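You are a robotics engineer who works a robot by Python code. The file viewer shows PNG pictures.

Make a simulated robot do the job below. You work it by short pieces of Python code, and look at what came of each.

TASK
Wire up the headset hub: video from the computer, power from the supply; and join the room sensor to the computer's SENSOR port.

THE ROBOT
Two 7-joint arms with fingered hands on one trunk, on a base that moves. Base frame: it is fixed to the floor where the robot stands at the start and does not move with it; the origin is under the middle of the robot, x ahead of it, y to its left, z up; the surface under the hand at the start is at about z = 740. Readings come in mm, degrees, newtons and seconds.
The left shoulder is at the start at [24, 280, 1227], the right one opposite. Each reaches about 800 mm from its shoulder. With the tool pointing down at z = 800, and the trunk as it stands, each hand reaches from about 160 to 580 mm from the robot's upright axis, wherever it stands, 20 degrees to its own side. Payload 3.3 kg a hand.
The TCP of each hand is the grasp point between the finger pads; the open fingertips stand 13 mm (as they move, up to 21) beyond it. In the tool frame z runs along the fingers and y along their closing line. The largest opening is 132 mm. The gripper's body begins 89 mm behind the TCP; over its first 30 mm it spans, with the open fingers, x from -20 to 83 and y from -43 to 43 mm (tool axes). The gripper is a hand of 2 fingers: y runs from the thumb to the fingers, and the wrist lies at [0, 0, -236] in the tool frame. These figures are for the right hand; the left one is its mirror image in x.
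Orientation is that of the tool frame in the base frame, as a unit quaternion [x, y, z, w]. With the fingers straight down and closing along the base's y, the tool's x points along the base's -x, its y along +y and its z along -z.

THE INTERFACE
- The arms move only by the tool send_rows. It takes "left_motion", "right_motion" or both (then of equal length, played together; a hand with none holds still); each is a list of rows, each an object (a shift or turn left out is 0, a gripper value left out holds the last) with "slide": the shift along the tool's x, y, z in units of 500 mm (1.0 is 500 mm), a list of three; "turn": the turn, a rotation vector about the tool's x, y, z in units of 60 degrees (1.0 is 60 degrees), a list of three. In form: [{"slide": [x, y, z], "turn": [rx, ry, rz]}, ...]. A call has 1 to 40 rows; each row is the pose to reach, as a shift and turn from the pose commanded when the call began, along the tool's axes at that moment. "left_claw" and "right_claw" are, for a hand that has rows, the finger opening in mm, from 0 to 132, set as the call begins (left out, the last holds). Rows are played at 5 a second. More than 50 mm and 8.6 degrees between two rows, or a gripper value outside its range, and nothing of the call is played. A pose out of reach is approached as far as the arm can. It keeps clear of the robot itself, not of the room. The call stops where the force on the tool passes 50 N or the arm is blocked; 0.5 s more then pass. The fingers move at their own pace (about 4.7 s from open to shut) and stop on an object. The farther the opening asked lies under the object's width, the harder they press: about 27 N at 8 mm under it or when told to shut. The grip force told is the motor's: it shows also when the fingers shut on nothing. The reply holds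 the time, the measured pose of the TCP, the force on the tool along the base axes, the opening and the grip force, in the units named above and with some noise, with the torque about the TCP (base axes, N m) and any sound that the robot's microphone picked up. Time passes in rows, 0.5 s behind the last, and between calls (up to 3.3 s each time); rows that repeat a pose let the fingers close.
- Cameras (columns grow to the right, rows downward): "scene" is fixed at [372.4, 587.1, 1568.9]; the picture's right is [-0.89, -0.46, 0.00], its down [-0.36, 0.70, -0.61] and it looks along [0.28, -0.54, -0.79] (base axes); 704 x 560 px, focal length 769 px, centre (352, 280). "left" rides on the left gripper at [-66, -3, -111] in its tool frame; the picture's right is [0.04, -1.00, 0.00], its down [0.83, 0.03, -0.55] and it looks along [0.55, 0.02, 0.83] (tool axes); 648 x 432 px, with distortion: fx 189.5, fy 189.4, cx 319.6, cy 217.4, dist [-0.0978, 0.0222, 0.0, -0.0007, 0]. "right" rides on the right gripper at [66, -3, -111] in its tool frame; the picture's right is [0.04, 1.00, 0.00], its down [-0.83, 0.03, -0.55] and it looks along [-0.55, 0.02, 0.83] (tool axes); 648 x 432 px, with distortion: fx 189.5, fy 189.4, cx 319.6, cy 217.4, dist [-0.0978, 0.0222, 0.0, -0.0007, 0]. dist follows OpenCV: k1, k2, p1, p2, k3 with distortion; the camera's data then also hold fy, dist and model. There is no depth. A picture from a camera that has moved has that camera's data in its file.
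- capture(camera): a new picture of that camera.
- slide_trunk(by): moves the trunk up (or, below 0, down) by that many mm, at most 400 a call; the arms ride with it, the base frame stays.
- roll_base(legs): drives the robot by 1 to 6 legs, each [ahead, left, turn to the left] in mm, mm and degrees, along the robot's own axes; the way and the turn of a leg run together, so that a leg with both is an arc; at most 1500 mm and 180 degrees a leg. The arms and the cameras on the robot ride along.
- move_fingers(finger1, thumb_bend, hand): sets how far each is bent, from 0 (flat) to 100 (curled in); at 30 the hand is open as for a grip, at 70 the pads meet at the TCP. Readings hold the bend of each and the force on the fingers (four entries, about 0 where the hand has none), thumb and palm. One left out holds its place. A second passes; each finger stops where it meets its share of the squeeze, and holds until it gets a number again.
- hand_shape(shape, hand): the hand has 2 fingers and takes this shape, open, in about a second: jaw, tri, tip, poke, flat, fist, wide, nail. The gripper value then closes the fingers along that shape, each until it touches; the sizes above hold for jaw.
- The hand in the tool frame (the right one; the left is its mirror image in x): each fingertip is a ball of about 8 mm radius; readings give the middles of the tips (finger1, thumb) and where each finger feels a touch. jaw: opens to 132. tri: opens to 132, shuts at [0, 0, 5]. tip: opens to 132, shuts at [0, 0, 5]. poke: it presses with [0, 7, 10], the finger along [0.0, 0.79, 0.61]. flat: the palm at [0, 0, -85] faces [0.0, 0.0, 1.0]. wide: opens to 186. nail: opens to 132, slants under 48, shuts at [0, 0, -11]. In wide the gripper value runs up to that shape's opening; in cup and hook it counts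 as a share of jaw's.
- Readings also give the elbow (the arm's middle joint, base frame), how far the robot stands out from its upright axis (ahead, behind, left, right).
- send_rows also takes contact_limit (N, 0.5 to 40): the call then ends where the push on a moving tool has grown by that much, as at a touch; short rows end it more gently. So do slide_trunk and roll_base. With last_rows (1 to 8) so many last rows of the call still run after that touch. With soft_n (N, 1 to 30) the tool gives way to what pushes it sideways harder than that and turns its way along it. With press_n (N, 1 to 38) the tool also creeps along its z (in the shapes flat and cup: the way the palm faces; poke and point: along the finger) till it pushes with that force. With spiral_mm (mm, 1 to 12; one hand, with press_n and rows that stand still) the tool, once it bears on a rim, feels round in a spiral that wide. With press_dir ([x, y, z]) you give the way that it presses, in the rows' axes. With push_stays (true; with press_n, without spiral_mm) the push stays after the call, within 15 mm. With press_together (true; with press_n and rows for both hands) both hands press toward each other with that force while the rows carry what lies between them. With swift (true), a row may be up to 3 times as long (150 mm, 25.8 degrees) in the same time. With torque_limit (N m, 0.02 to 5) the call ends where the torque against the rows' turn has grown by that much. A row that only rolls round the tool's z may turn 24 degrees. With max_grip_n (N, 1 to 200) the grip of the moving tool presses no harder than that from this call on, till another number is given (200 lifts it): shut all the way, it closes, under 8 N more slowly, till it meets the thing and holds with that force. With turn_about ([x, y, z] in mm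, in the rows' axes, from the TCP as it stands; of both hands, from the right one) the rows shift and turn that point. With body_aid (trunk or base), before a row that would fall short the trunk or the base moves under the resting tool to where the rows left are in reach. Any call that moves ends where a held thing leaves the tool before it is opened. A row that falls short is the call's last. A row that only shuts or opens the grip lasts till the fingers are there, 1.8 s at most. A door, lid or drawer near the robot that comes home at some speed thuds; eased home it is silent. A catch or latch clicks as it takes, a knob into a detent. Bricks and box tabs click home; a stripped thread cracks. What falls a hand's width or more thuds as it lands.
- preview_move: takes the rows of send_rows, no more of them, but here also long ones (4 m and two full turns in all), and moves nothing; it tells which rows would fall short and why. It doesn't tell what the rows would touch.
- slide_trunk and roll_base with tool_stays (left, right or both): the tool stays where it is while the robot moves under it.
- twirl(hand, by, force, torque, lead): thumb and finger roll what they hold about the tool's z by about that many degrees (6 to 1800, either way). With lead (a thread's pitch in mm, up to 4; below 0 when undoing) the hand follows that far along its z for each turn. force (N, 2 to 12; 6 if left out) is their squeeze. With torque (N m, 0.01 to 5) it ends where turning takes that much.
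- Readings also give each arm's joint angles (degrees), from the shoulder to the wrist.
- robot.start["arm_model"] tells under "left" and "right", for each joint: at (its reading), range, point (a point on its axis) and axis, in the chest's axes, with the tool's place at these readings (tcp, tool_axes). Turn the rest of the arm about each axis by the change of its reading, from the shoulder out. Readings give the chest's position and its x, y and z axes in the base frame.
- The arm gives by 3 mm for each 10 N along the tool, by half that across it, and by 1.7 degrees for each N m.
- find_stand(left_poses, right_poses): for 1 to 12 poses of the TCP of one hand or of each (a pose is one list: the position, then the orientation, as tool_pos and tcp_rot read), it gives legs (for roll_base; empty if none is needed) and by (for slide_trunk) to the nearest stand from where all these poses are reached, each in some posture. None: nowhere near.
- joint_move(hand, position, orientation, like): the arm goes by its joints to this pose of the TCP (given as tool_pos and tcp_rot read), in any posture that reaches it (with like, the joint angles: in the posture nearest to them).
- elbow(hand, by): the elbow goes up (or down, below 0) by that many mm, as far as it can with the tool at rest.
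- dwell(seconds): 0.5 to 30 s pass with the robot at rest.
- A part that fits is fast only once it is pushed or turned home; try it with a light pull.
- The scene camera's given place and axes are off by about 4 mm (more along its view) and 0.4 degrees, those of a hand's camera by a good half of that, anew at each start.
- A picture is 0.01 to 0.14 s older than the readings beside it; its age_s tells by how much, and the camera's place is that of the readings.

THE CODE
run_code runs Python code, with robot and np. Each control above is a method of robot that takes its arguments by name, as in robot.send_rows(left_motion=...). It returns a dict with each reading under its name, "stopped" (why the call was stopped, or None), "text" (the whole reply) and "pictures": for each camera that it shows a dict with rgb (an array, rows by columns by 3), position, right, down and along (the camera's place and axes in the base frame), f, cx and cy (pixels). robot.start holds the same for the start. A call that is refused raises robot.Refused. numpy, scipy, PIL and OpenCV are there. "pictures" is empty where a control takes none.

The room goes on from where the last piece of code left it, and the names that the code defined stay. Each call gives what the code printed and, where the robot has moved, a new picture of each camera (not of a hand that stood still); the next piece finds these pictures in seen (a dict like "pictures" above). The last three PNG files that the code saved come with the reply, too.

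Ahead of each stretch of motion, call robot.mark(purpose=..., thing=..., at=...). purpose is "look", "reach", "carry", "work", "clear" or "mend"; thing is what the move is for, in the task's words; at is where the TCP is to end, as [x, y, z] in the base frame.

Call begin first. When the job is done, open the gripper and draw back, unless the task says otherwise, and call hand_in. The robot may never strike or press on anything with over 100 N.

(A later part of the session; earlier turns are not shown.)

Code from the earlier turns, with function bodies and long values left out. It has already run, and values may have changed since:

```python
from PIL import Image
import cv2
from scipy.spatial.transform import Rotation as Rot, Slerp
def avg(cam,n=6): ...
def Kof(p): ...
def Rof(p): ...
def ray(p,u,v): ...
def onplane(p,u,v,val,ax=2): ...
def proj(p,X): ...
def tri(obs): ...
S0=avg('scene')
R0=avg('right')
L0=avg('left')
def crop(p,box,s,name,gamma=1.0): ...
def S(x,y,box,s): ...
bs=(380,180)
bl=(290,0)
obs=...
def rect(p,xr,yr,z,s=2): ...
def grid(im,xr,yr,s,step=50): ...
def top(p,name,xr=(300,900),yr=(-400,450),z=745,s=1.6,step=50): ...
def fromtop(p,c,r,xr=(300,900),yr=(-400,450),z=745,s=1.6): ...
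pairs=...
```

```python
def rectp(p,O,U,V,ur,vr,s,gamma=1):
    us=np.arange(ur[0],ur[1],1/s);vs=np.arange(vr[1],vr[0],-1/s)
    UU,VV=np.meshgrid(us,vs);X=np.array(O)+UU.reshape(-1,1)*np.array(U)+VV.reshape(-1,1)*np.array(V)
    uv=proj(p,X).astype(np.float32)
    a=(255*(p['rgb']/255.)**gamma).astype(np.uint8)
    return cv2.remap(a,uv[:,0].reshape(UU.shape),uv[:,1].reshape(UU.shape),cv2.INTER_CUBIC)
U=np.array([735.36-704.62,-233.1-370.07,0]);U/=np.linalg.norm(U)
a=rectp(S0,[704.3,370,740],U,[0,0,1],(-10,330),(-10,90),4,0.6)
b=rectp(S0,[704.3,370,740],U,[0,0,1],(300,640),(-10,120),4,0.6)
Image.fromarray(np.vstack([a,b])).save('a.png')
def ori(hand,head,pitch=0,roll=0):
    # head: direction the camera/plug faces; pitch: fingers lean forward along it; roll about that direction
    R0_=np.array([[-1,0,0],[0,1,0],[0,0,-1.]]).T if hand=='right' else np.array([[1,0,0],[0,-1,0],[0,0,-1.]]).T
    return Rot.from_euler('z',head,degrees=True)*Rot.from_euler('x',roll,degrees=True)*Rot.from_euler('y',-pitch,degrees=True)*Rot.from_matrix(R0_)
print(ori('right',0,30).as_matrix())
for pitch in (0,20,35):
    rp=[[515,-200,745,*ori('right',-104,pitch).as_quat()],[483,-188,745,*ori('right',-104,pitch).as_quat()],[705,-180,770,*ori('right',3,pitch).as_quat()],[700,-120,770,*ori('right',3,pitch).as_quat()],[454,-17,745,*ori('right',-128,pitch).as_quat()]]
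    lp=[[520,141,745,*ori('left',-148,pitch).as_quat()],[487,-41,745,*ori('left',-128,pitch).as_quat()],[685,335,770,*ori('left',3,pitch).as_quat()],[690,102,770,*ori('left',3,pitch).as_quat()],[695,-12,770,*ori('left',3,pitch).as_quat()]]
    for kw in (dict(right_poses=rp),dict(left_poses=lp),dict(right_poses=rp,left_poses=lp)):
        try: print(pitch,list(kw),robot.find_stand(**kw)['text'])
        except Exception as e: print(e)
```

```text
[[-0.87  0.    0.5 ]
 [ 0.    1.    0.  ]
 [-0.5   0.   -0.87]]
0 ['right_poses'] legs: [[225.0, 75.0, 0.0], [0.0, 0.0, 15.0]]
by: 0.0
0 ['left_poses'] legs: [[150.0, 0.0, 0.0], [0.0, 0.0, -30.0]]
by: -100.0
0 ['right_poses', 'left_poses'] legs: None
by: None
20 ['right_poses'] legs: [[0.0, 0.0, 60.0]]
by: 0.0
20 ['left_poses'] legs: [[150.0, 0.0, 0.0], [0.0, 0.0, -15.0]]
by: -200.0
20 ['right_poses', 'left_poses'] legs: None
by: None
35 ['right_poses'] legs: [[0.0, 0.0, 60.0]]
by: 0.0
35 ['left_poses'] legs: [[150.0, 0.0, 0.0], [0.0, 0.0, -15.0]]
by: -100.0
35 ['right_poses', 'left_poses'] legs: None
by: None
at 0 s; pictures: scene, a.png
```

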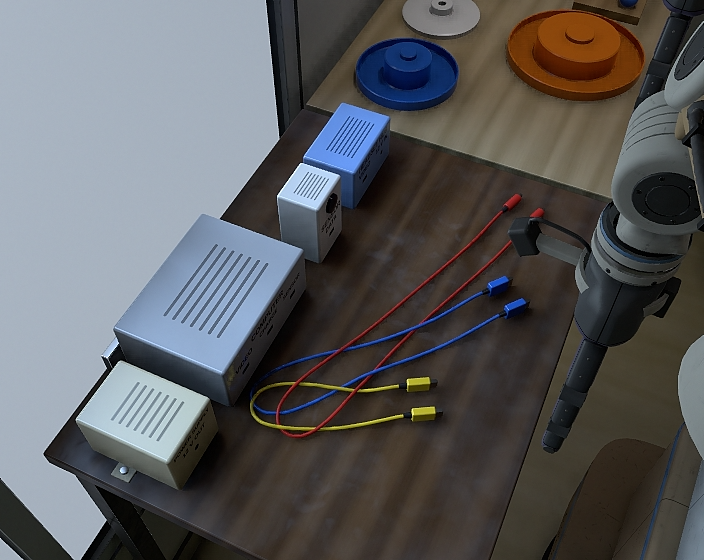

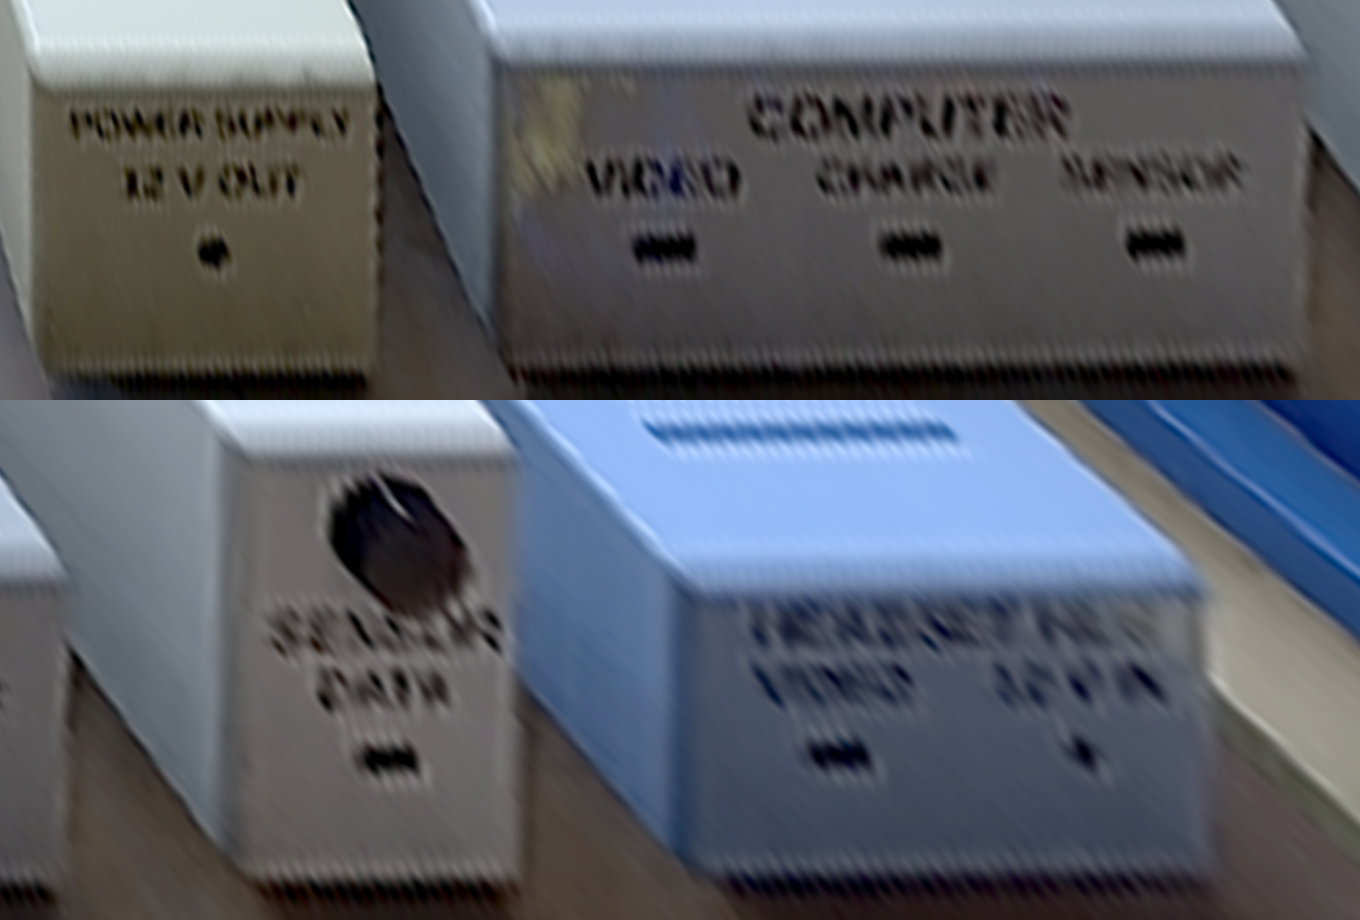

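```python
crop(R0,(220,0,540,140),4.3,'a.png',0.7)
crop(L0,(280,100,480,320),5,'b.png',0.7)
crop(S0,(480,280,704,560),4,'c.png',0.6)
AM=robot.start['arm_model']
def fk(hand,q):
    m=AM[hand];Rr=np.eye(3);t=np.zeros(3);pts=[];axs=[]
    for i in range(7):
        p=Rr@np.array(m['point'][i])+t;a=Rr@np.array(m['axis'][i]);a/=np.linalg.norm(a)
        pts.append(p);axs.append(a)
        th=np.radians(q[i]-m['at'][i]);Kx=np.array([[0,-a[2],a[1]],[a[2],0,-a[0]],[-a[1],a[0],0]])
        Q=np.eye(3)+np.sin(th)*Kx+(1-np.cos(th))*Kx@Kx
        Rr=Q@Rr;t=Q@(t-p)+p
    return Rr@np.array(m['tcp'])+t,Rr@np.array(m['tool_axes']).T,np.array(pts),np.array(axs)
def ik(hand,pos,Rm,q0,chest,CR=np.eye(3),it=60,center=0.05):
    pos=CR.T@(np.array(pos)-chest);Rm=CR.T@Rm;q=np.array(q0,float);rg=np.array(AM[hand]['range'])
    mid=rg.mean(1);half=(rg[:,1]-rg[:,0])/2
    for k in range(it):
        p,Rr,pts,axs=fk(hand,q)
        e=np.r_[(pos-p)/300,Rot.from_matrix(Rm@Rr.T).as_rotvec()]
        J=np.vstack([np.cross(axs,p-pts).T/300,axs.T])
        Ji=J.T@np.linalg.inv(J@J.T+1e-3*np.eye(6))
        lo=q-rg[:,0];hi=rg[:,1]-q
        g=(np.exp(-lo/12)-np.exp(-hi/12))*(0.5 if k<it-8 else 0)
        dq=Ji@e+(np.eye(7)-Ji@J)@g
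        dq*=min(1,0.3/np.abs(dq).max())
        q=np.clip(q+np.degrees(dq),rg[:,0],rg[:,1])
    p,Rr,pts,axs=fk(hand,q)
    err=np.linalg.norm(pos-p)+5*np.degrees(Rot.from_matrix(Rm@Rr.T).magnitude())
    return q,err,min((q-rg[:,0]).min(),(rg[:,1]-q).min()),CR@pts[3]+chest
print(fk('left',AM['left']['at'])[:2])
```

```text
(array([ 348.3,  201.2, -213.8]), array([[-1.  , -0.  ,  0.02],
       [-0.  ,  1.  ,  0.  ],
       [-0.02,  0.  , -1.  ]]))
at 0 s; pictures: a.png, b.png, c.png
```

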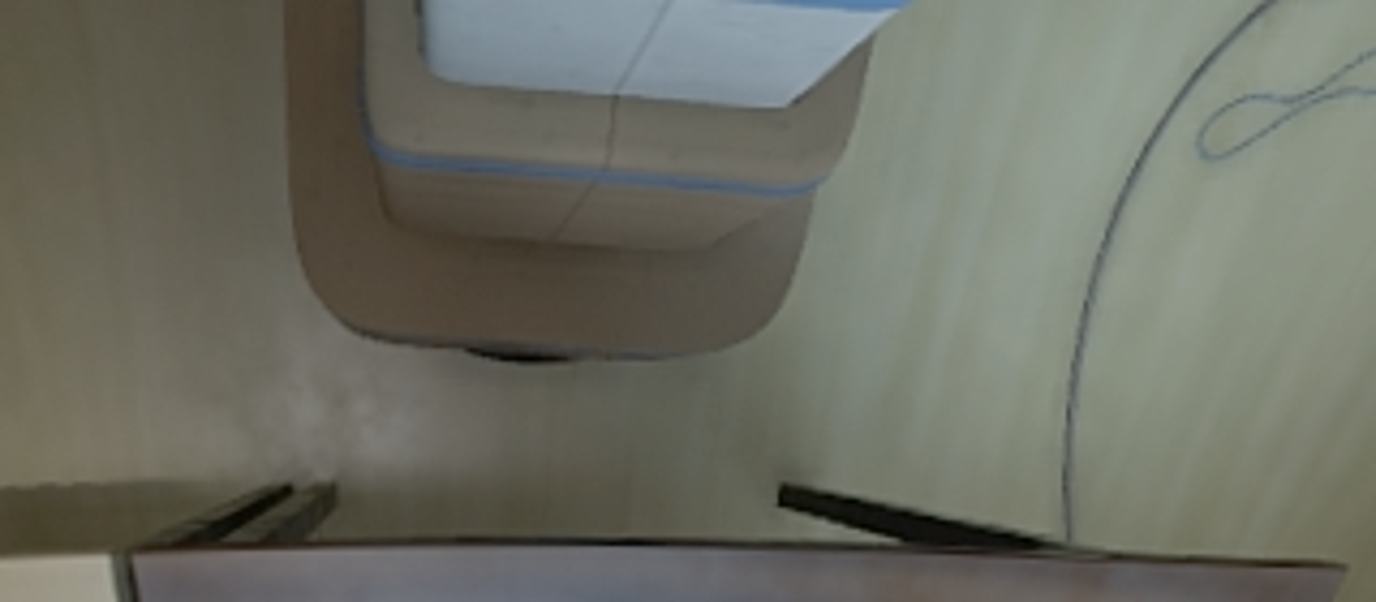

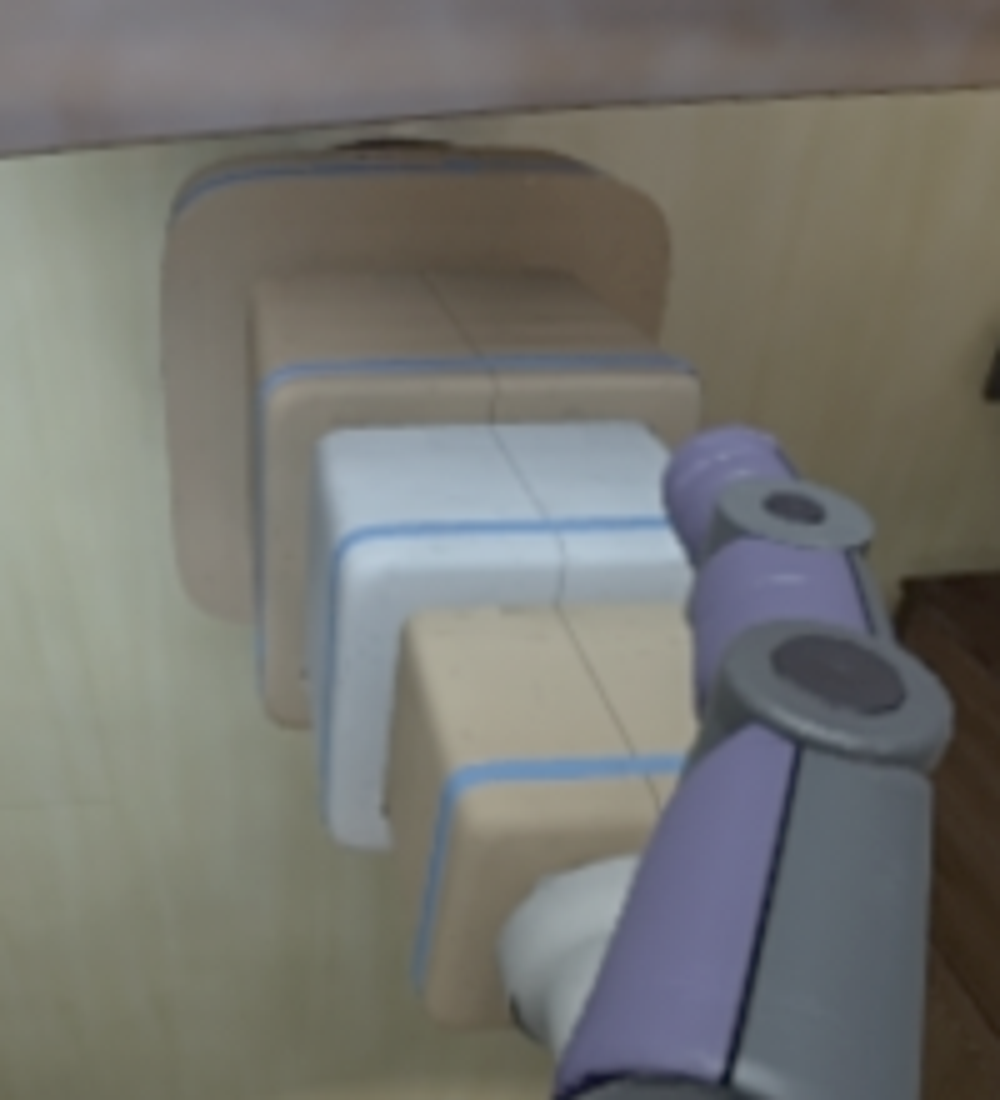

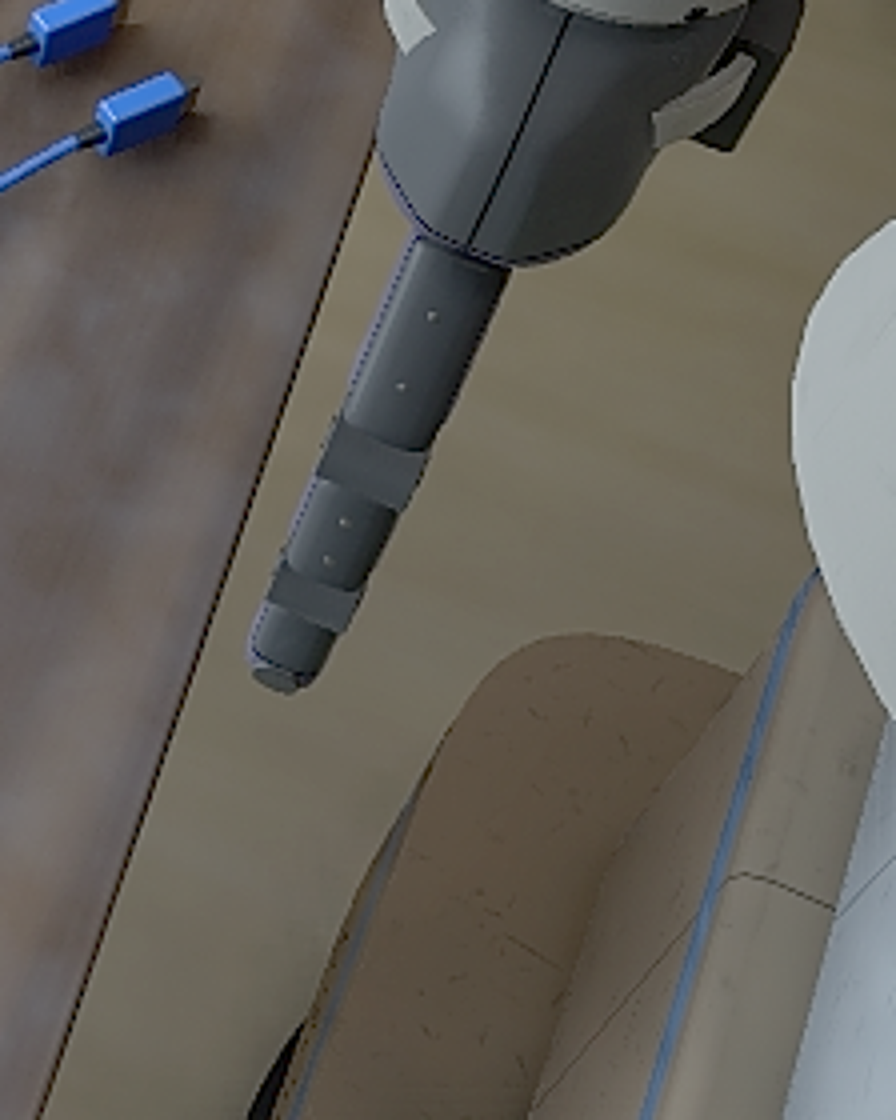

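```python
A=lambda x,y:(R0,*S(x,y,(220,0),4.3));B=lambda x,y:(L0,*S(x,y,(280,100),5));C=lambda x,y:(S0,*S(x,y,(480,280),4))
print('col stripe mid',tri([A(603,177),B(483,361)]))
print('col bottom mid',tri([A(548,240),B(423,272)]))
print('col stripe L',tri([A(815,187),B(268,385)]))
print('base front',tri([A(530,350),B(400,165)]),tri([A(530,362),B(390,140)]))
print('legs',onplane(*A(333,485),0),onplane(*A(782,485),0),onplane(*A(290,487),0))
print('base corner',onplane(*A(775,315),250),onplane(*A(325,310),250),onplane(*A(287,150),250))
import time
def score(hand,poses,chest,h):
    CR=Rot.from_euler('z',h,degrees=True).as_matrix()@np.array(robot.start['chest axes']).T
    out=[]
    for pos,hd,pi in poses:
        q0=[70,40,-60,70,-40,20,(hd-h+30) if hand=='left' else (h-hd+30)]
        q,e,m,el=ik(hand,pos,ori(hand,hd,pi).as_matrix(),q0,np.array(chest),CR,it=35)
        out.append(round(m) if e<3 else -round(e))
    return out
t=time.time()
for pi in (15,30):
  lp=[([520,141,745],-148,pi),([487,-41,745],-128,pi),([454,-17,745],-128,pi),([520,-200,745],-104,pi),([685,335,770],3,pi),([690,102,770],3,pi),([695,-12,770],3,pi),([700,-120,770],3,pi),([705,-180,770],3,pi)]
  rp=[([484,-188,745],-104,pi),([454,-17,745],-128,pi),([695,-12,770],3,pi),([700,-120,770],3,pi),([705,-180,770],3,pi)]
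  for ch,h in (([150,0,1226],0),([150,0,1126],0),([150,0,1050],0),([180,60,1126],0),([120,-150,1126],0),([120,-150,1050],0),([120,-200,1100],0),([130,0,1126],-30)):
    print(pi,ch,h,score('left',lp,ch,h),score('right',rp,ch,h))
print(time.time()-t)
```

```text
col stripe mid (array([164.56,  -2.17, 430.07]), [1.2, 1.2])
col bottom mid (array([161.18,  -9.64, 167.14]), [1.1, 1.1])
col stripe L (array([152.66, 158.83, 422.14]), [3.8, 3.8])
base front (array([246.1 ,  -5.41,  42.43]), [2.5, 2.5]) (array([260.12,  -0.85,  -6.57]), [2.2, 2.2])
legs [ 408.35 -244.14    0.  ] [375.71 345.24   0.  ] [ 412.31 -300.4     0.  ]
base corner [217.73 205.22 250.  ] [ 237.72 -223.18  250.  ] [ 116.93 -254.75  250.  ]
15 [150, 0, 1226] 0 [25, 4, 15, -288, 30, 14, -107, -290, -350] [-9, -33, -41, -38, 18]
15 [150, 0, 1126] 0 [25, 11, 18, -308, 25, 14, -310, -304, -395] [-103, -199, -157, 17, 23]
15 [150, 0, 1050] 0 [25, 13, 19, -261, 22, 16, -187, -340, -393] [-125, -320, -66, 19, 22]
15 [180, 60, 1126] 0 [27, -5, 7, -415, 24, 6, -204, -421, -510] [-109, -320, 15, 24, 24]
15 [120, -150, 1126] 0 [20, 28, 28, 7, 7, 23, 8, -353, -340] [-88, -319, -289, -339, -340]
15 [120, -150, 1050] 0 [18, 28, 28, 10, 10, 21, 13, -297, -311] [-41, -316, -318, -296, -304]
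15 [120, -200, 1100] 0 [17, 27, 27, 20, -126, 23, 23, -175, -342] [-198, -385, -382, -313, -321]
15 [130, 0, 1126] -30 [22, 29, 26, 24, 17, 20, 20, 14, -343] [-239, -408, -517, -330, -296]
30 [150, 0, 1226] 0 [3, 8, 21, -238, 44, 26, -77, -247, -419] [-22, -225, 9, 30, 40]
30 [150, 0, 1126] 0 [20, 19, 27, -178, 29, 20, 6, -345, -321] [-95, -203, 12, 23, 26]
30 [150, 0, 1050] 0 [20, 22, 29, -106, 25, 21, 3, -259, -352] [-114, -206, 10, 23, 25]
30 [180, 60, 1126] 0 [26, 9, 18, -246, 26, 16, -45, -442, -444] [-142, -258, 21, 25, 27]
30 [120, -150, 1126] 0 [-42, 30, 31, 21, 37, 27, 23, 10, -119] [-207, -437, -339, -57, 11]
30 [120, -150, 1050] 0 [-26, 30, 30, 24, 29, 25, 22, 8, -49] [-202, -439, -329, 1, 9]
30 [120, -200, 1100] 0 [-128, 29, 29, 32, 35, 28, 24, 19, 8] [-271, -513, -428, -246, 1]
30 [130, 0, 1126] -30 [24, 32, 29, 34, 27, 17, 17, 14, 14] [-314, -419, -489, -330, -181]
1.8006772994995117
at 0 s; pictures: none, as the robot has not moved
```

```python
def clear(x,y,h):
    c,s=np.cos(np.radians(h)),np.sin(np.radians(h));d=[]
    for lx,ly in ((408,-244),(376,345),(412,-300)):
        u=abs((lx-x)*c+(ly-y)*s);v=abs(-(lx-x)*s+(ly-y)*c)
        d.append(np.hypot(max(u-165,0),max(v-165,0))-100-20)
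    ext=max(abs(np.cos(np.radians(h-3)))+abs(np.sin(np.radians(h-3))),1)*130+25
    d.append(378-0.05*y-x-ext)
    return round(min(d))
res=[]
lp=[([520,141,745],-148,25),([497,175,745],-148,25),([454,-17,745],-128,25),([520,-200,745],-104,25),([484,-188,745],-104,25),([685,335,770],3,25),([690,222,770],3,25),([695,-12,770],3,25),([700,-120,770],3,25),([705,-180,770],3,25),([650,-180,800],3,25)]
for h in (-20,-30,-40,-50,-60):
  for x in (100,130,160):
    for y in (-120,-60,0,60):
      if clear(x,y,h)<30: continue
      for z in (1050,1110,1170):
        sc=score('left',lp,[x+9,y,z],h);res.append((min(sc),np.mean(sc),h,x,y,z,clear(x,y,h),sc))
res.sort(reverse=True)
for r in res[:22]:print(r)
```

```text
(18, np.float64(27.727272727272727), -30, 100, -120, 1170, 44, [20, 19, 27, 34, 33, 51, 41, 22, 21, 19, 18])
(16, np.float64(27.09090909090909), -40, 100, -120, 1170, 31, [29, 38, 18, 34, 30, 39, 35, 20, 20, 19, 16])
(16, np.float64(26.545454545454547), -20, 100, -120, 1170, 47, [22, 21, 30, 33, 33, 42, 33, 23, 20, 19, 16])
(16, np.float64(26.181818181818183), -40, 100, -60, 1170, 69, [25, 32, 21, 34, 33, 40, 31, 19, 19, 18, 16])
(16, np.float64(24.363636363636363), -40, 130, -60, 1170, 42, [29, 28, 16, 34, 33, 34, 24, 18, 18, 18, 16])
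(15, np.float64(26.818181818181817), -30, 100, -60, 1170, 74, [23, 21, 31, 33, 33, 46, 32, 21, 18, 22, 15])
(15, np.float64(25.818181818181817), -40, 100, 0, 1170, 69, [24, 27, 27, 34, 33, 33, 30, 19, 18, 24, 15])
(15, np.float64(25.09090909090909), -30, 130, -60, 1170, 46, [23, 22, 25, 33, 33, 39, 32, 20, 18, 16, 15])
(15, np.float64(23.636363636363637), -50, 100, 0, 1170, 71, [30, 25, 17, 34, 34, 30, 23, 17, 18, 17, 15])
(14, np.float64(24.09090909090909), -50, 100, 60, 1170, 68, [30, 25, 24, 34, 34, 24, 23, 17, 17, 23, 14])
(14, np.float64(23.0), -40, 130, 0, 1170, 39, [26, 26, 22, 33, 33, 27, 23, 18, 17, 14, 14])
(14, np.float64(22.818181818181817), -20, 100, -120, 1110, 47, [17, 15, 28, 32, 33, 30, 24, 22, 19, 14, 17])
(14, np.float64(20.545454545454547), -60, 100, 60, 1170, 75, [23, 19, 15, 35, 34, 23, 17, 14, 16, 16, 14])
(14, np.float64(19.818181818181817), -40, 100, 0, 1110, 69, [16, 18, 18, 32, 32, 27, 14, 16, 17, 14, 14])
(13, np.float64(23.727272727272727), -50, 100, -60, 1170, 54, [32, 29, 13, 35, 28, 31, 26, 17, 17, 18, 15])
(13, np.float64(22.818181818181817), -40, 130, 60, 1170, 36, [27, 26, 30, 33, 33, 23, 19, 18, 14, 13, 15])
(13, np.float64(21.727272727272727), -30, 100, -60, 1110, 74, [18, 13, 22, 32, 32, 36, 19, 19, 18, 14, 16])
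(13, np.float64(20.818181818181817), -50, 130, 0, 1170, 41, [23, 20, 13, 34, 33, 25, 17, 15, 17, 17, 15])
(13, np.float64(20.545454545454547), -30, 130, -60, 1110, 46, [17, 13, 16, 32, 32, 32, 17, 18, 18, 15, 16])
(13, np.float64(20.363636363636363), -50, 130, 60, 1170, 38, [24, 19, 20, 34, 33, 19, 16, 16, 16, 14, 13])
(12, np.float64(21.636363636363637), -40, 100, -60, 1110, 69, [16, 26, 12, 32, 31, 32, 24, 15, 17, 17, 16])
(12, np.float64(18.272727272727273), -40, 130, 0, 1110, 39, [17, 17, 12, 32, 32, 20, 12, 15, 16, 14, 14])
at 0 s; pictures: none, as the robot has not moved
```

```python
print('bin',onplane(R0,170,15,0),onplane(L0,483,172,0),'cab',onplane(L0,467,220,0),onplane(L0,515,210,0))
last=robot.start
def pose(hand='left',r=None):
    r=r or last
    return np.array(r[hand+'_tool_pos'],float),Rot.from_quat(r[hand+'_tcp_rot'])
def torows(ps,p0,R0_):
    return [{'slide':(R0_.inv().apply(np.array(p)-p0)/500).tolist(),'turn':((R0_.inv()*Rr).as_rotvec(degrees=True)/60).tolist()} for p,Rr in ps]
def prev(ps,hand='left',st=None):
    if st is not None:
        T=Rot.from_euler('z',-st[2],degrees=True)
        ps=[(T.apply(np.array(p)-[st[0],st[1],st[3]]),T*Rr) for p,Rr in ps]
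    try: return robot.preview_move(**{hand+'_motion':torows(ps,*pose(hand))})['text']
    except Exception as e: return 'REF '+str(e)
O=lambda h,p=25,r=0:ori('left',h,p,r)
for st in ([100,-70,-32,0],[100,-70,-32,-45]):
  print(st,clear(*st[:3]),score('left',lp,[st[0]+9,st[1],1226+st[3]],st[2]))
  for a,h,b in (([487,-41,750],-128,[705,-120,770]),([454,-17,750],-128,[690,222,770]),([520,-203,750],-104,[708,-180,770]),([484,-188,750],-104,[685,335,770]),([520,141,750],-148,[700,-12,770]),([497,175,750],-148,[695,102,770])):
    a=np.array(a);b=np.array(b)
    print(prev([(a+[0,0,60],O(h)),(a,O(h)),((a+b)/2+[-30,0,70],O(h/2)),(b-[50,0,0],O(3)),(b,O(3))],st=st))
```

```text
bin [   2.16 -833.16    0.  ] [  -8.74 -844.68    0.  ] cab [-388.82 -881.77    0.  ] [ -313.09 -1245.83     0.  ]
[100, -70, -32, 0] 68 [28, 28, 35, 36, 36, 54, 46, 24, 23, 25, 16]
left hand would fall short: row 4, 5 (row 4: joint 3, 7 at its end (1 is at the shoulder); short by 36.0 mm and 90.0 degrees; another posture of the arm reaches the last pose; with body_aid the robot looks for a place from which the rows are in reach)
left fingertips at the last pose, as now bent (base frame): [[583.0, 218.0, 767.0], [498.0, 340.0, 767.0]]
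left hand would fall short: row 4, 5 (row 4: joint 3, 7 at its end (1 is at the shoulder); short by 61.0 mm and 106.0 degrees; another posture of the arm reaches the last pose; with body_aid the robot looks for a place from which the rows are in reach)
left fingertips at the last pose, as now bent (base frame): [[389.0, 500.0, 767.0], [304.0, 622.0, 767.0]]
left hand would fall short: row 4, 5 (row 4: joint 3 at its end (1 is at the shoulder); short by 55.0 mm and 170.0 degrees; another posture of the arm reaches the last pose; with body_aid the robot looks for a place from which the rows are in reach)
left fingertips at the last pose, as now bent (base frame): [[618.0, 169.0, 767.0], [532.0, 291.0, 767.0]]
left hand would fall short: row 4, 5 (row 4: joint 3, 7 at its end (1 is at the shoulder); short by 112.0 mm and 119.0 degrees; another posture of the arm reaches the last pose; with body_aid the robot looks for a place from which the rows are in reach)
left fingertips at the last pose, as now bent (base frame): [[325.0, 594.0, 767.0], [240.0, 716.0, 767.0]]
left hand would fall short: row 4, 5 (row 4: joint 3, 7 at its end (1 is at the shoulder); short by 37.0 mm and 85.0 degrees; another posture of the arm reaches the last pose; with body_aid the robot looks for a place from which the rows are in reach)
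left fingertips at the last pose, as now bent (base frame): [[522.0, 307.0, 767.0], [436.0, 429.0, 767.0]]
left hand would fall short: row 4, 5 (row 4: joint 3, 7 at its end (1 is at the shoulder); short by 36.0 mm and 95.0 degrees; another posture of the arm reaches the last pose; with body_aid the robot looks for a place from which the rows are in reach)
left fingertips at the last pose, as now bent (base frame): [[457.0, 401.0, 767.0], [372.0, 523.0, 767.0]]
[100, -70, -32, -45] 68 [23, 22, 30, 34, 34, 47, 38, 22, 19, 20, 17]
left hand would fall short: row 4, 5 (row 4: joint 3, 7 at its end (1 is at the shoulder); short by 34.0 mm and 85.0 degrees; another posture of the arm reaches the last pose; with body_aid the robot looks for a place from which the rows are in reach)
left fingertips at the last pose, as now bent (base frame): [[583.0, 218.0, 812.0], [498.0, 340.0, 812.0]]
left hand would fall short: row 4, 5 (row 4: joint 3, 7 at its end (1 is at the shoulder); short by 60.0 mm and 105.0 degrees; another posture of the arm reaches the last pose; with body_aid the robot looks for a place from which the rows are in reach)
left fingertips at the last pose, as now bent (base frame): [[389.0, 500.0, 812.0], [304.0, 622.0, 812.0]]
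left hand would fall short: row 4, 5 (row 4: joint 3 at its end (1 is at the shoulder); short by 52.0 mm and 162.0 degrees; another posture of the arm reaches the last pose; with body_aid the robot looks for a place from which the rows are in reach)
left fingertips at the last pose, as now bent (base frame): [[618.0, 169.0, 812.0], [532.0, 291.0, 812.0]]
left hand would fall short: row 4, 5 (row 4: joint 3, 7 at its end (1 is at the shoulder); short by 112.0 mm and 119.0 degrees; another posture of the arm reaches the last pose; with body_aid the robot looks for a place from which the rows are in reach)
left fingertips at the last pose, as now bent (base frame): [[325.0, 594.0, 812.0], [240.0, 716.0, 812.0]]
left hand would fall short: row 4, 5 (row 4: joint 3, 7 at its end (1 is at the shoulder); short by 36.0 mm and 83.0 degrees; another posture of the arm reaches the last pose; with body_aid the robot looks for a place from which the rows are in reach)
left fingertips at the last pose, as now bent (base frame): [[522.0, 307.0, 812.0], [436.0, 429.0, 812.0]]
left hand would fall short: row 4, 5 (row 4: joint 3, 7 at its end (1 is at the shoulder); short by 36.0 mm and 94.0 degrees; another posture of the arm reaches the last pose; with body_aid the robot looks for a place from which the rows are in reach)
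left fingertips at the last pose, as now bent (base frame): [[457.0, 401.0, 812.0], [372.0, 523.0, 812.0]]
at 0 s; pictures: scene
```

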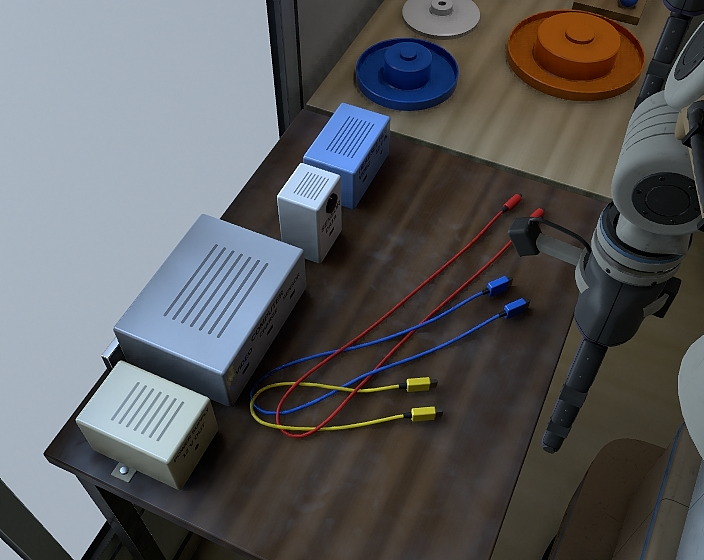

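```python
def torows(ps,p0,R0_):
    rows=[];pv=np.zeros(3)
    for p,Rr in ps:
        v=(R0_.inv()*Rr).as_rotvec(degrees=True);n=np.linalg.norm(v)
        if n>1e-6:
            v2=v*(n-360)/n
            if np.linalg.norm(v2-pv)<np.linalg.norm(v-pv): v=v2
        pv=v
        rows.append({'slide':(R0_.inv().apply(np.array(p)-p0)/500).tolist(),'turn':(v/60).tolist()})
    return rows
for st in ([105,-75,-32,0],):
  CR=Rot.from_euler('z',st[2],degrees=True).as_matrix()@np.array(robot.start['chest axes']).T
  for a,h,b in (([487,-41,750],-128,[705,-120,770]),([454,-17,750],-128,[690,222,770]),([520,-203,750],-104,[708,-180,770]),([484,-188,750],-104,[685,335,770]),([520,141,750],-148,[700,-12,770]),([497,175,750],-148,[695,102,770])):
    a=np.array(a);b=np.array(b)
    ps=[(a+[0,0,60],O(h)),(a,O(h)),((a+b)/2+[-30,0,70],O(h/2)),(b-[50,0,0],O(3)),(b,O(3))]
    print(prev(ps,st=st).split('\n')[0])
    q=AM['left']['at']
    for p,Rr in ps:
        q,e,m,el=ik('left',p,Rr.as_matrix(),q,np.array([st[0]+8,st[1]-4,1226+st[3]]),CR);print('   ',q.round(),round(e),el.round())
```

```text
every row is in reach
    [  76.   55. -104.  110.  -49.    0.  -46.] 0 [ 546.  243. 1170.]
    [  64.   51. -101.  100.  -45.   -1.  -55.] 0 [ 538.  231. 1129.]
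    [  75.   52. -100.  116.  -49.  -29.   20.] 0 [ 550.  228. 1166.]
    [  78.   16. -112.   71.  -63.  -29.   93.] 0 [ 537.   48. 1150.]
    [  74.   16. -104.   56.  -59.  -27.   75.] 0 [ 534.   50. 1138.]
every row is in reach
    [  72.   60. -103.  119.  -49.   -5.  -45.] 0 [ 534.  269. 1166.]
    [ 59.  56. -99. 108. -44.  -7. -55.] 0 [ 526.  259. 1126.]
    [ 49.  91. -87. 129. -31. -20. -11.] 0 [ 444.  388. 1212.]
    [ 41.  84. -85. 110. -30. -38.  45.] 0 [ 460.  371. 1182.]
    [ 44.  79. -80.  98. -35. -31.  42.] 0 [ 473.  357. 1170.]
every row is in reach
    [  77.   29. -103.   90.  -46.   -6.  -15.] 0 [ 555.  110. 1157.]
    [  67.   26. -100.   80.  -42.   -8.  -25.] 0 [ 539.  104. 1111.]
    [  83.   26. -106.   96.  -53.  -28.   43.] 0 [ 557.   94. 1179.]
    [ 72.   4. -98.  48. -64. -33.  77.] 0 [ 504.   -0. 1125.]
    [ 60.   5. -60.  34. -48. -55.  31.] 0 [ 493.   13. 1090.]
every row is in reach
    [  76.   31. -103.  101.  -46.  -13.  -10.] 0 [ 556.  123. 1152.]
    [ 65.  29. -99.  90. -42. -15. -22.] 0 [ 538.  122. 1104.]
    [ 55.  83. -89. 131. -37. -32.   8.] 0 [ 468.  366. 1190.]
    [ 33.  95. -92. 101. -10. -20.  33.] 0 [ 430.  398. 1223.]
    [ 33.  90. -83.  90. -18. -14.  33.] 0 [ 444.  387. 1204.]
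every row is in reach
    [  80.   75. -111.   99.  -61.   17.  -93.] 0 [ 503.  329. 1197.]
    [  66.   68. -106.   89.  -53.   17.  -97.] 0 [ 511.  309. 1164.]
    [ 61.  81. -89. 118. -41. -12. -15.] 0 [ 477.  358. 1191.]
    [  77.   37. -112.   95.  -61.  -39.   92.] 0 [ 558.  154. 1156.]
    [  75.   38. -106.   83.  -57.  -34.   77.] 0 [ 556.  159. 1150.]
every row is in reach
    [  75.   82. -106.  103.  -62.   15.  -97.] 0 [ 478.  358. 1200.]
    [  61.   75. -103.   93.  -53.   15. -101.] 0 [ 491.  337. 1169.]
    [ 52.  94. -88. 119. -32.  -4. -26.] 0 [ 434.  395. 1223.]
    [ 61.  62. -95. 107. -54. -46.  70.] 0 [ 520.  285. 1144.]
    [ 64.  61. -95.  96. -50. -38.  61.] 0 [ 527.  275. 1148.]
at 0 s; pictures: scene
```

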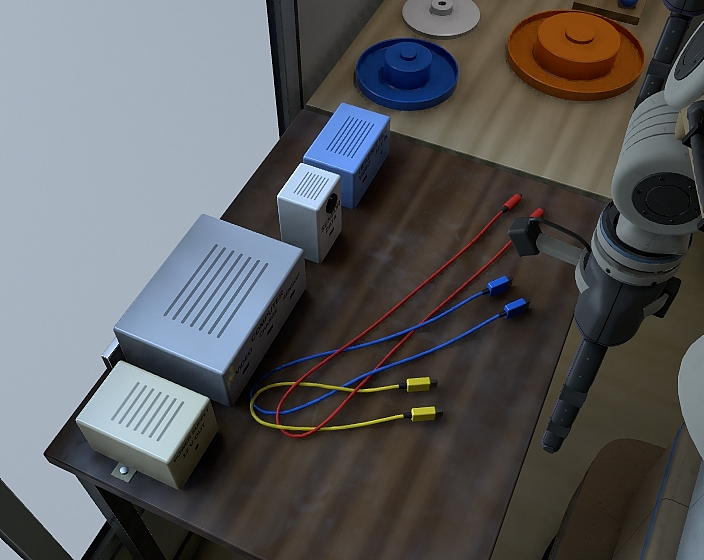

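```python
def show(r,hand='left'):
    p,Rr=pose(hand,r)
    e=(Rr*ori(hand,0,0,0).inv()).as_euler('ZXY',degrees=True)
    print('t',r['t'],'stop',r['stopped'],'| pos',p,'head/roll/pitch',np.array([e[0],e[1],-e[2]]),'F',r[hand+'_contact_force'],'T',r[hand+'_torque'],'open',r[hand+'_opening'],'grip',r[hand+'_grip_force'],'tips',r[hand+'_fingertips'],'ff',r[hand+'_finger forces'])
    known=set(robot.start.keys())
    for k in r:
        if k not in known: print('   ',k,r[k])
robot.mark(purpose='reach',thing='video cable plug',at=[520,-97,1002])
last=robot.roll_base(legs=[[131,-47,-32]])
print(last['text'])
```

```text
t: 2.3
left_tool_pos: [523.0, -96.9, 1001.5]
left_tcp_rot: [0.274, 0.962, 0.0, -0.002]
left_contact_force: [-0.8, -0.1, 0.9]
left_torque: [0.04, -0.02, 0.02]
left_opening: 131.9
left_grip_force: 0.1
left_shape: jaw
left_bend: [30.0, 30.0]
left_finger forces: [0.1, 0.0, 0.0, 0.0, 0.0, 0.0]
left_fingertips: [[0.1, 73.7, 4.5], [-0.4, -74.7, 5.2]]
left_joint angles: [115.3, 27.5, -103.5, 113.1, -79.7, 18.9, -95.3]
left_elbow: [550.9, 106.2, 1331.2]
right_tool_pos: [385.4, -384.9, 1070.9]
right_tcp_rot: [0.275, 0.961, 0.0, -0.002]
right_contact_force: [0.4, -0.3, 0.5]
right_torque: [0.0, -0.02, 0.03]
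right_opening: 132.0
right_grip_force: 0.1
right_shape: jaw
right_bend: [30.0, 30.0]
right_finger forces: [0.0, 0.0, 0.0, 0.0, 0.0, 0.0]
right_fingertips: [[0.1, 74.0, 5.3], [-0.7, -74.4, 5.1]]
right_joint angles: [125.7, 7.3, -107.8, 89.1, -78.0, 34.5, 80.0]
right_elbow: [186.5, -469.0, 1386.2]
trunk travel left (down, up): [-508.0, 253.0]
robot x, y, heading: [112.7, -80.7, -31.9]
stands out: [448.0, 301.0, 453.0, 352.0]
chest position: [121.2, -84.9, 1226.9]
chest axes: [[0.849, -0.528, -0.0222], [0.5281, 0.8492, -0.0005], [0.0191, -0.0113, 0.9998]]
at 2 s; pictures: scene, right, left
```

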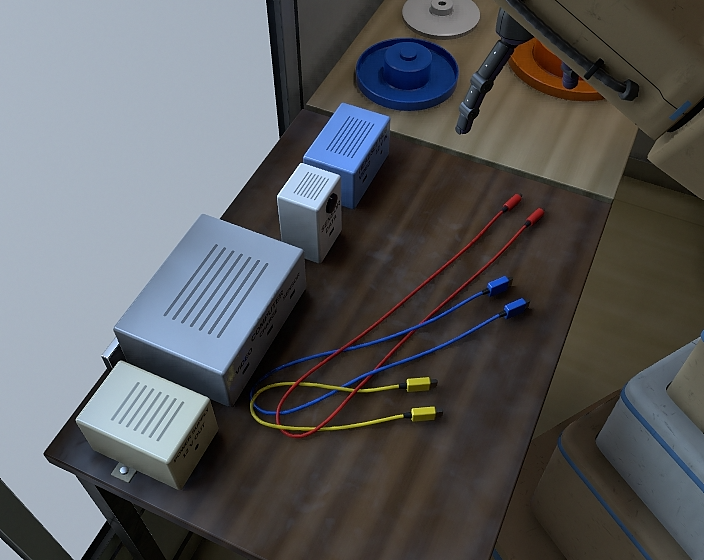

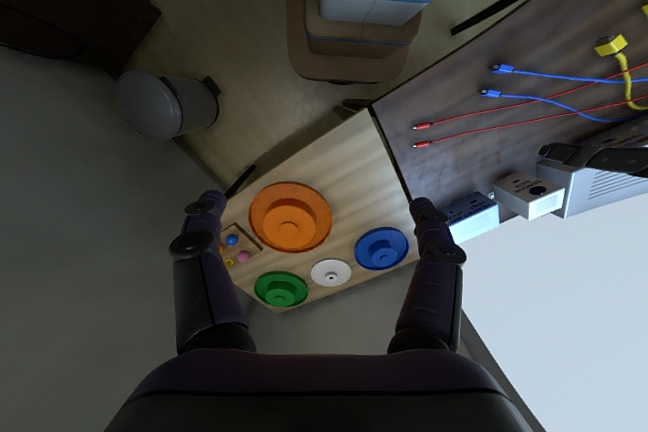

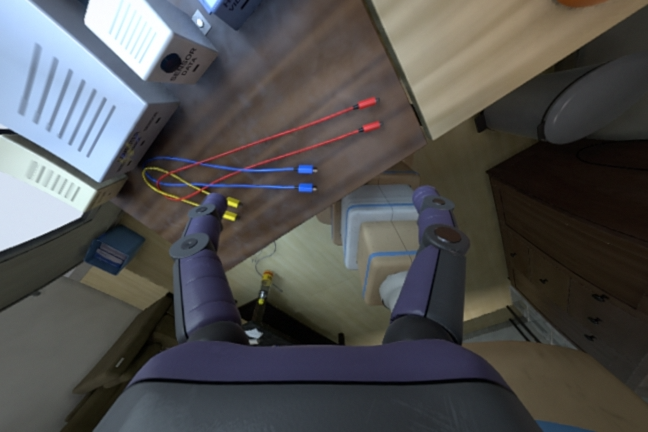

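```python
S1=avg('scene');R1=avg('right');L1=avg('left')
def cmask(a,col):
    a=a.astype(float);r,g,b=a[...,0],a[...,1],a[...,2]
    if col=='b': return (b>1.6*r+12)&(b>1.25*g)
    if col=='r': return (r>1.8*g+8)&(r>1.6*b)
    if col=='y': return (g>1.5*b+10)&(r>1.5*b+10)&(g>0.8*r)
def blob(p,X,col,rad=22,thick=7):
    uv=proj(p,X)[0];sc=p['f']/((np.array(X)-p['position'])@p['along'])
    s=6;w=int(rad*sc*1.6)+3;u0,v0=int(uv[0])-w,int(uv[1])-w
    a=np.array(Image.fromarray(p['rgb']).crop((u0,v0,u0+2*w,v0+2*w)).resize((2*w*s,2*w*s),Image.BICUBIC))
    m=cmask(a,col).astype(np.uint8);k=int(thick*sc*s)|1
    m=cv2.morphologyEx(m,cv2.MORPH_OPEN,cv2.getStructuringElement(cv2.MORPH_ELLIPSE,(k,k)))
    n,lab,st,ce=cv2.connectedComponentsWithStats(m)
    i=1+np.argmin(np.linalg.norm(ce[1:]-w*s,axis=1))
    return (p,u0+(ce[i,0]+.5)/s-.5,v0+(ce[i,1]+.5)/s-.5)
G={'B1':([487,-41,747],'b'),'B2':([455,-17,747],'b'),'R1':([520,-203,744],'r'),'R2':([484,-188,744],'r')}
for k,(X,c) in G.items():
    o=[blob(p,X,c,thick=9) for p in ([R0,R1,L1]+([L0] if k!='R1' else []))]
    print(k,tri(o), proj(S1,tri(o)[0]), blob(S1,X,c)[1:])
crop(L1,(280,150,340,200),16,'a.png')
crop(R1,(470,55,530,105),16,'b.png')
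crop(S1,(475,268,540,325),16,'c.png',0.7)
```

```text
B1 (array([486.36, -39.45, 750.68]), [1.8, 1.7, 0.5, 0.8]) [[494.24 296.61]] (np.float64(497.2899620538361), np.float64(285.32695956361914))
B2 (array([454.06, -16.15, 750.09]), [1.2, 1.5, 0.4, 1.3]) [[511.07 318.9 ]] (np.float64(514.1185341633319), np.float64(307.25997480361644))
Traceback (most recent call last):
  File "code12", line 19, in <module>
    o=[blob(p,X,c,thick=9) for p in ([R0,R1,L1]+([L0] if k!='R1' else []))]
       ~~~~^^^^^^^^^^^^^^^
  File "code12", line 15, in blob
    i=1+np.argmin(np.linalg.norm(ce[1:]-w*s,axis=1))
        ~~~~~~~~~^^^^^^^^^^^^^^^^^^^^^^^^^^^^^^^^^^^
ValueError: attempt to get argmin of an empty sequence
at 2 s; pictures: none, as the robot has not moved
```

```python
from scipy.interpolate import PchipInterpolator
def cur(hand='left'):
    p,Rr=pose(hand);e=(Rr*ori(hand,0,0,0).inv()).as_euler('ZXY',degrees=True)
    h=e[0]-360 if (e[0]>100 and hand=='left') else e[0]
    return np.r_[p,h,-e[2],e[1]]   # x y z head pitch roll
def path(ws,hand='left',v=32,w=7.5,start=None,minrows=2):
    W=np.array([cur(hand) if start is None else start]+[list(a) for a in ws],float)
    d=np.maximum(np.linalg.norm(np.diff(W[:,:3],axis=0),axis=1)/v,np.linalg.norm(np.diff(W[:,3:],axis=0),axis=1)/w)+1e-6
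    T=np.r_[0,np.cumsum(d)];f=PchipInterpolator(T,W)
    tt=np.linspace(0,T[-1],400);Q=f(tt)
    dd=np.maximum(np.linalg.norm(np.diff(Q[:,:3],axis=0),axis=1)/v,np.linalg.norm(np.diff(Q[:,3:],axis=0),axis=1)/w)+1e-9
    s=np.r_[0,np.cumsum(dd)];n=minrows
    while True:
        i=np.arange(n);sp=np.minimum(1,np.minimum((i+1)/2.5,(n-i)/3.))
        if sp.sum()>=s[-1]:break
        n+=1
    Q=f(np.interp(np.cumsum(sp)/sp.sum()*s[-1],s,tt))
    return [(q[:3],ori(hand,*q[3:])) for q in Q]
def go(ws,hand='left',claw=None,v=32,w=7.5,hold=0,minrows=2,check=True,**kw):
    global last
    ps=path(ws,hand,v,w,minrows=minrows);ps+=[ps[-1]]*hold
    assert len(ps)<=40,len(ps)
    if check:
        t=prev(ps,hand)
        if not t.startswith('every row'): print(t);raise Exception('short')
    a={hand+'_motion':torows(ps,*pose(hand))}
    if claw is not None:a[hand+'_claw']=claw
    last=robot.send_rows(**a,**kw);show(last,hand);return last
def dirv(h): return np.array([np.cos(np.radians(h)),np.sin(np.radians(h)),0])
robot.mark(purpose='reach',thing='video cable plug',at=[490,-55,815])
go([[490,-55,815,-165,10,0]],claw=40,v=20,w=5)
L2=avg('left');print(proj(L2,[[486,-39,750],[454,-16,750]]))
def around(p,X,w,s,name,gamma=1,h=None):
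    u,v=proj(p,X)[0];h=h or w;box=(int(u-w),int(v-h),int(u+w),int(v+h));crop(p,box,s,name,gamma);print(name,'box',box,'s',s);return box
around(L2,[470,-28,750],60,10,'a.png',0.8,50)
```

```text
t 5.7 stop None | pos [488.4 -55.  817.9] head/roll/pitch [-165.      0.09    9.85] F [-0.3, -0.4, -0.8] T [-0.03, -0.05, -0.02] open 39.4 grip 0.3 tips [[-0.4, 28.1, 4.7], [0.6, -28.2, 5.2]] ff [0.1, 0.0, 0.1, 0.1, 0.0, 0.0]
    left joints allow a turn about the tool's z of [120.0, -230.0]
[[301.89 161.3 ]
 [275.24 184.72]]
a.png box (228, 123, 348, 223) s 10
at 6 s; pictures: scene, left, a.png
```

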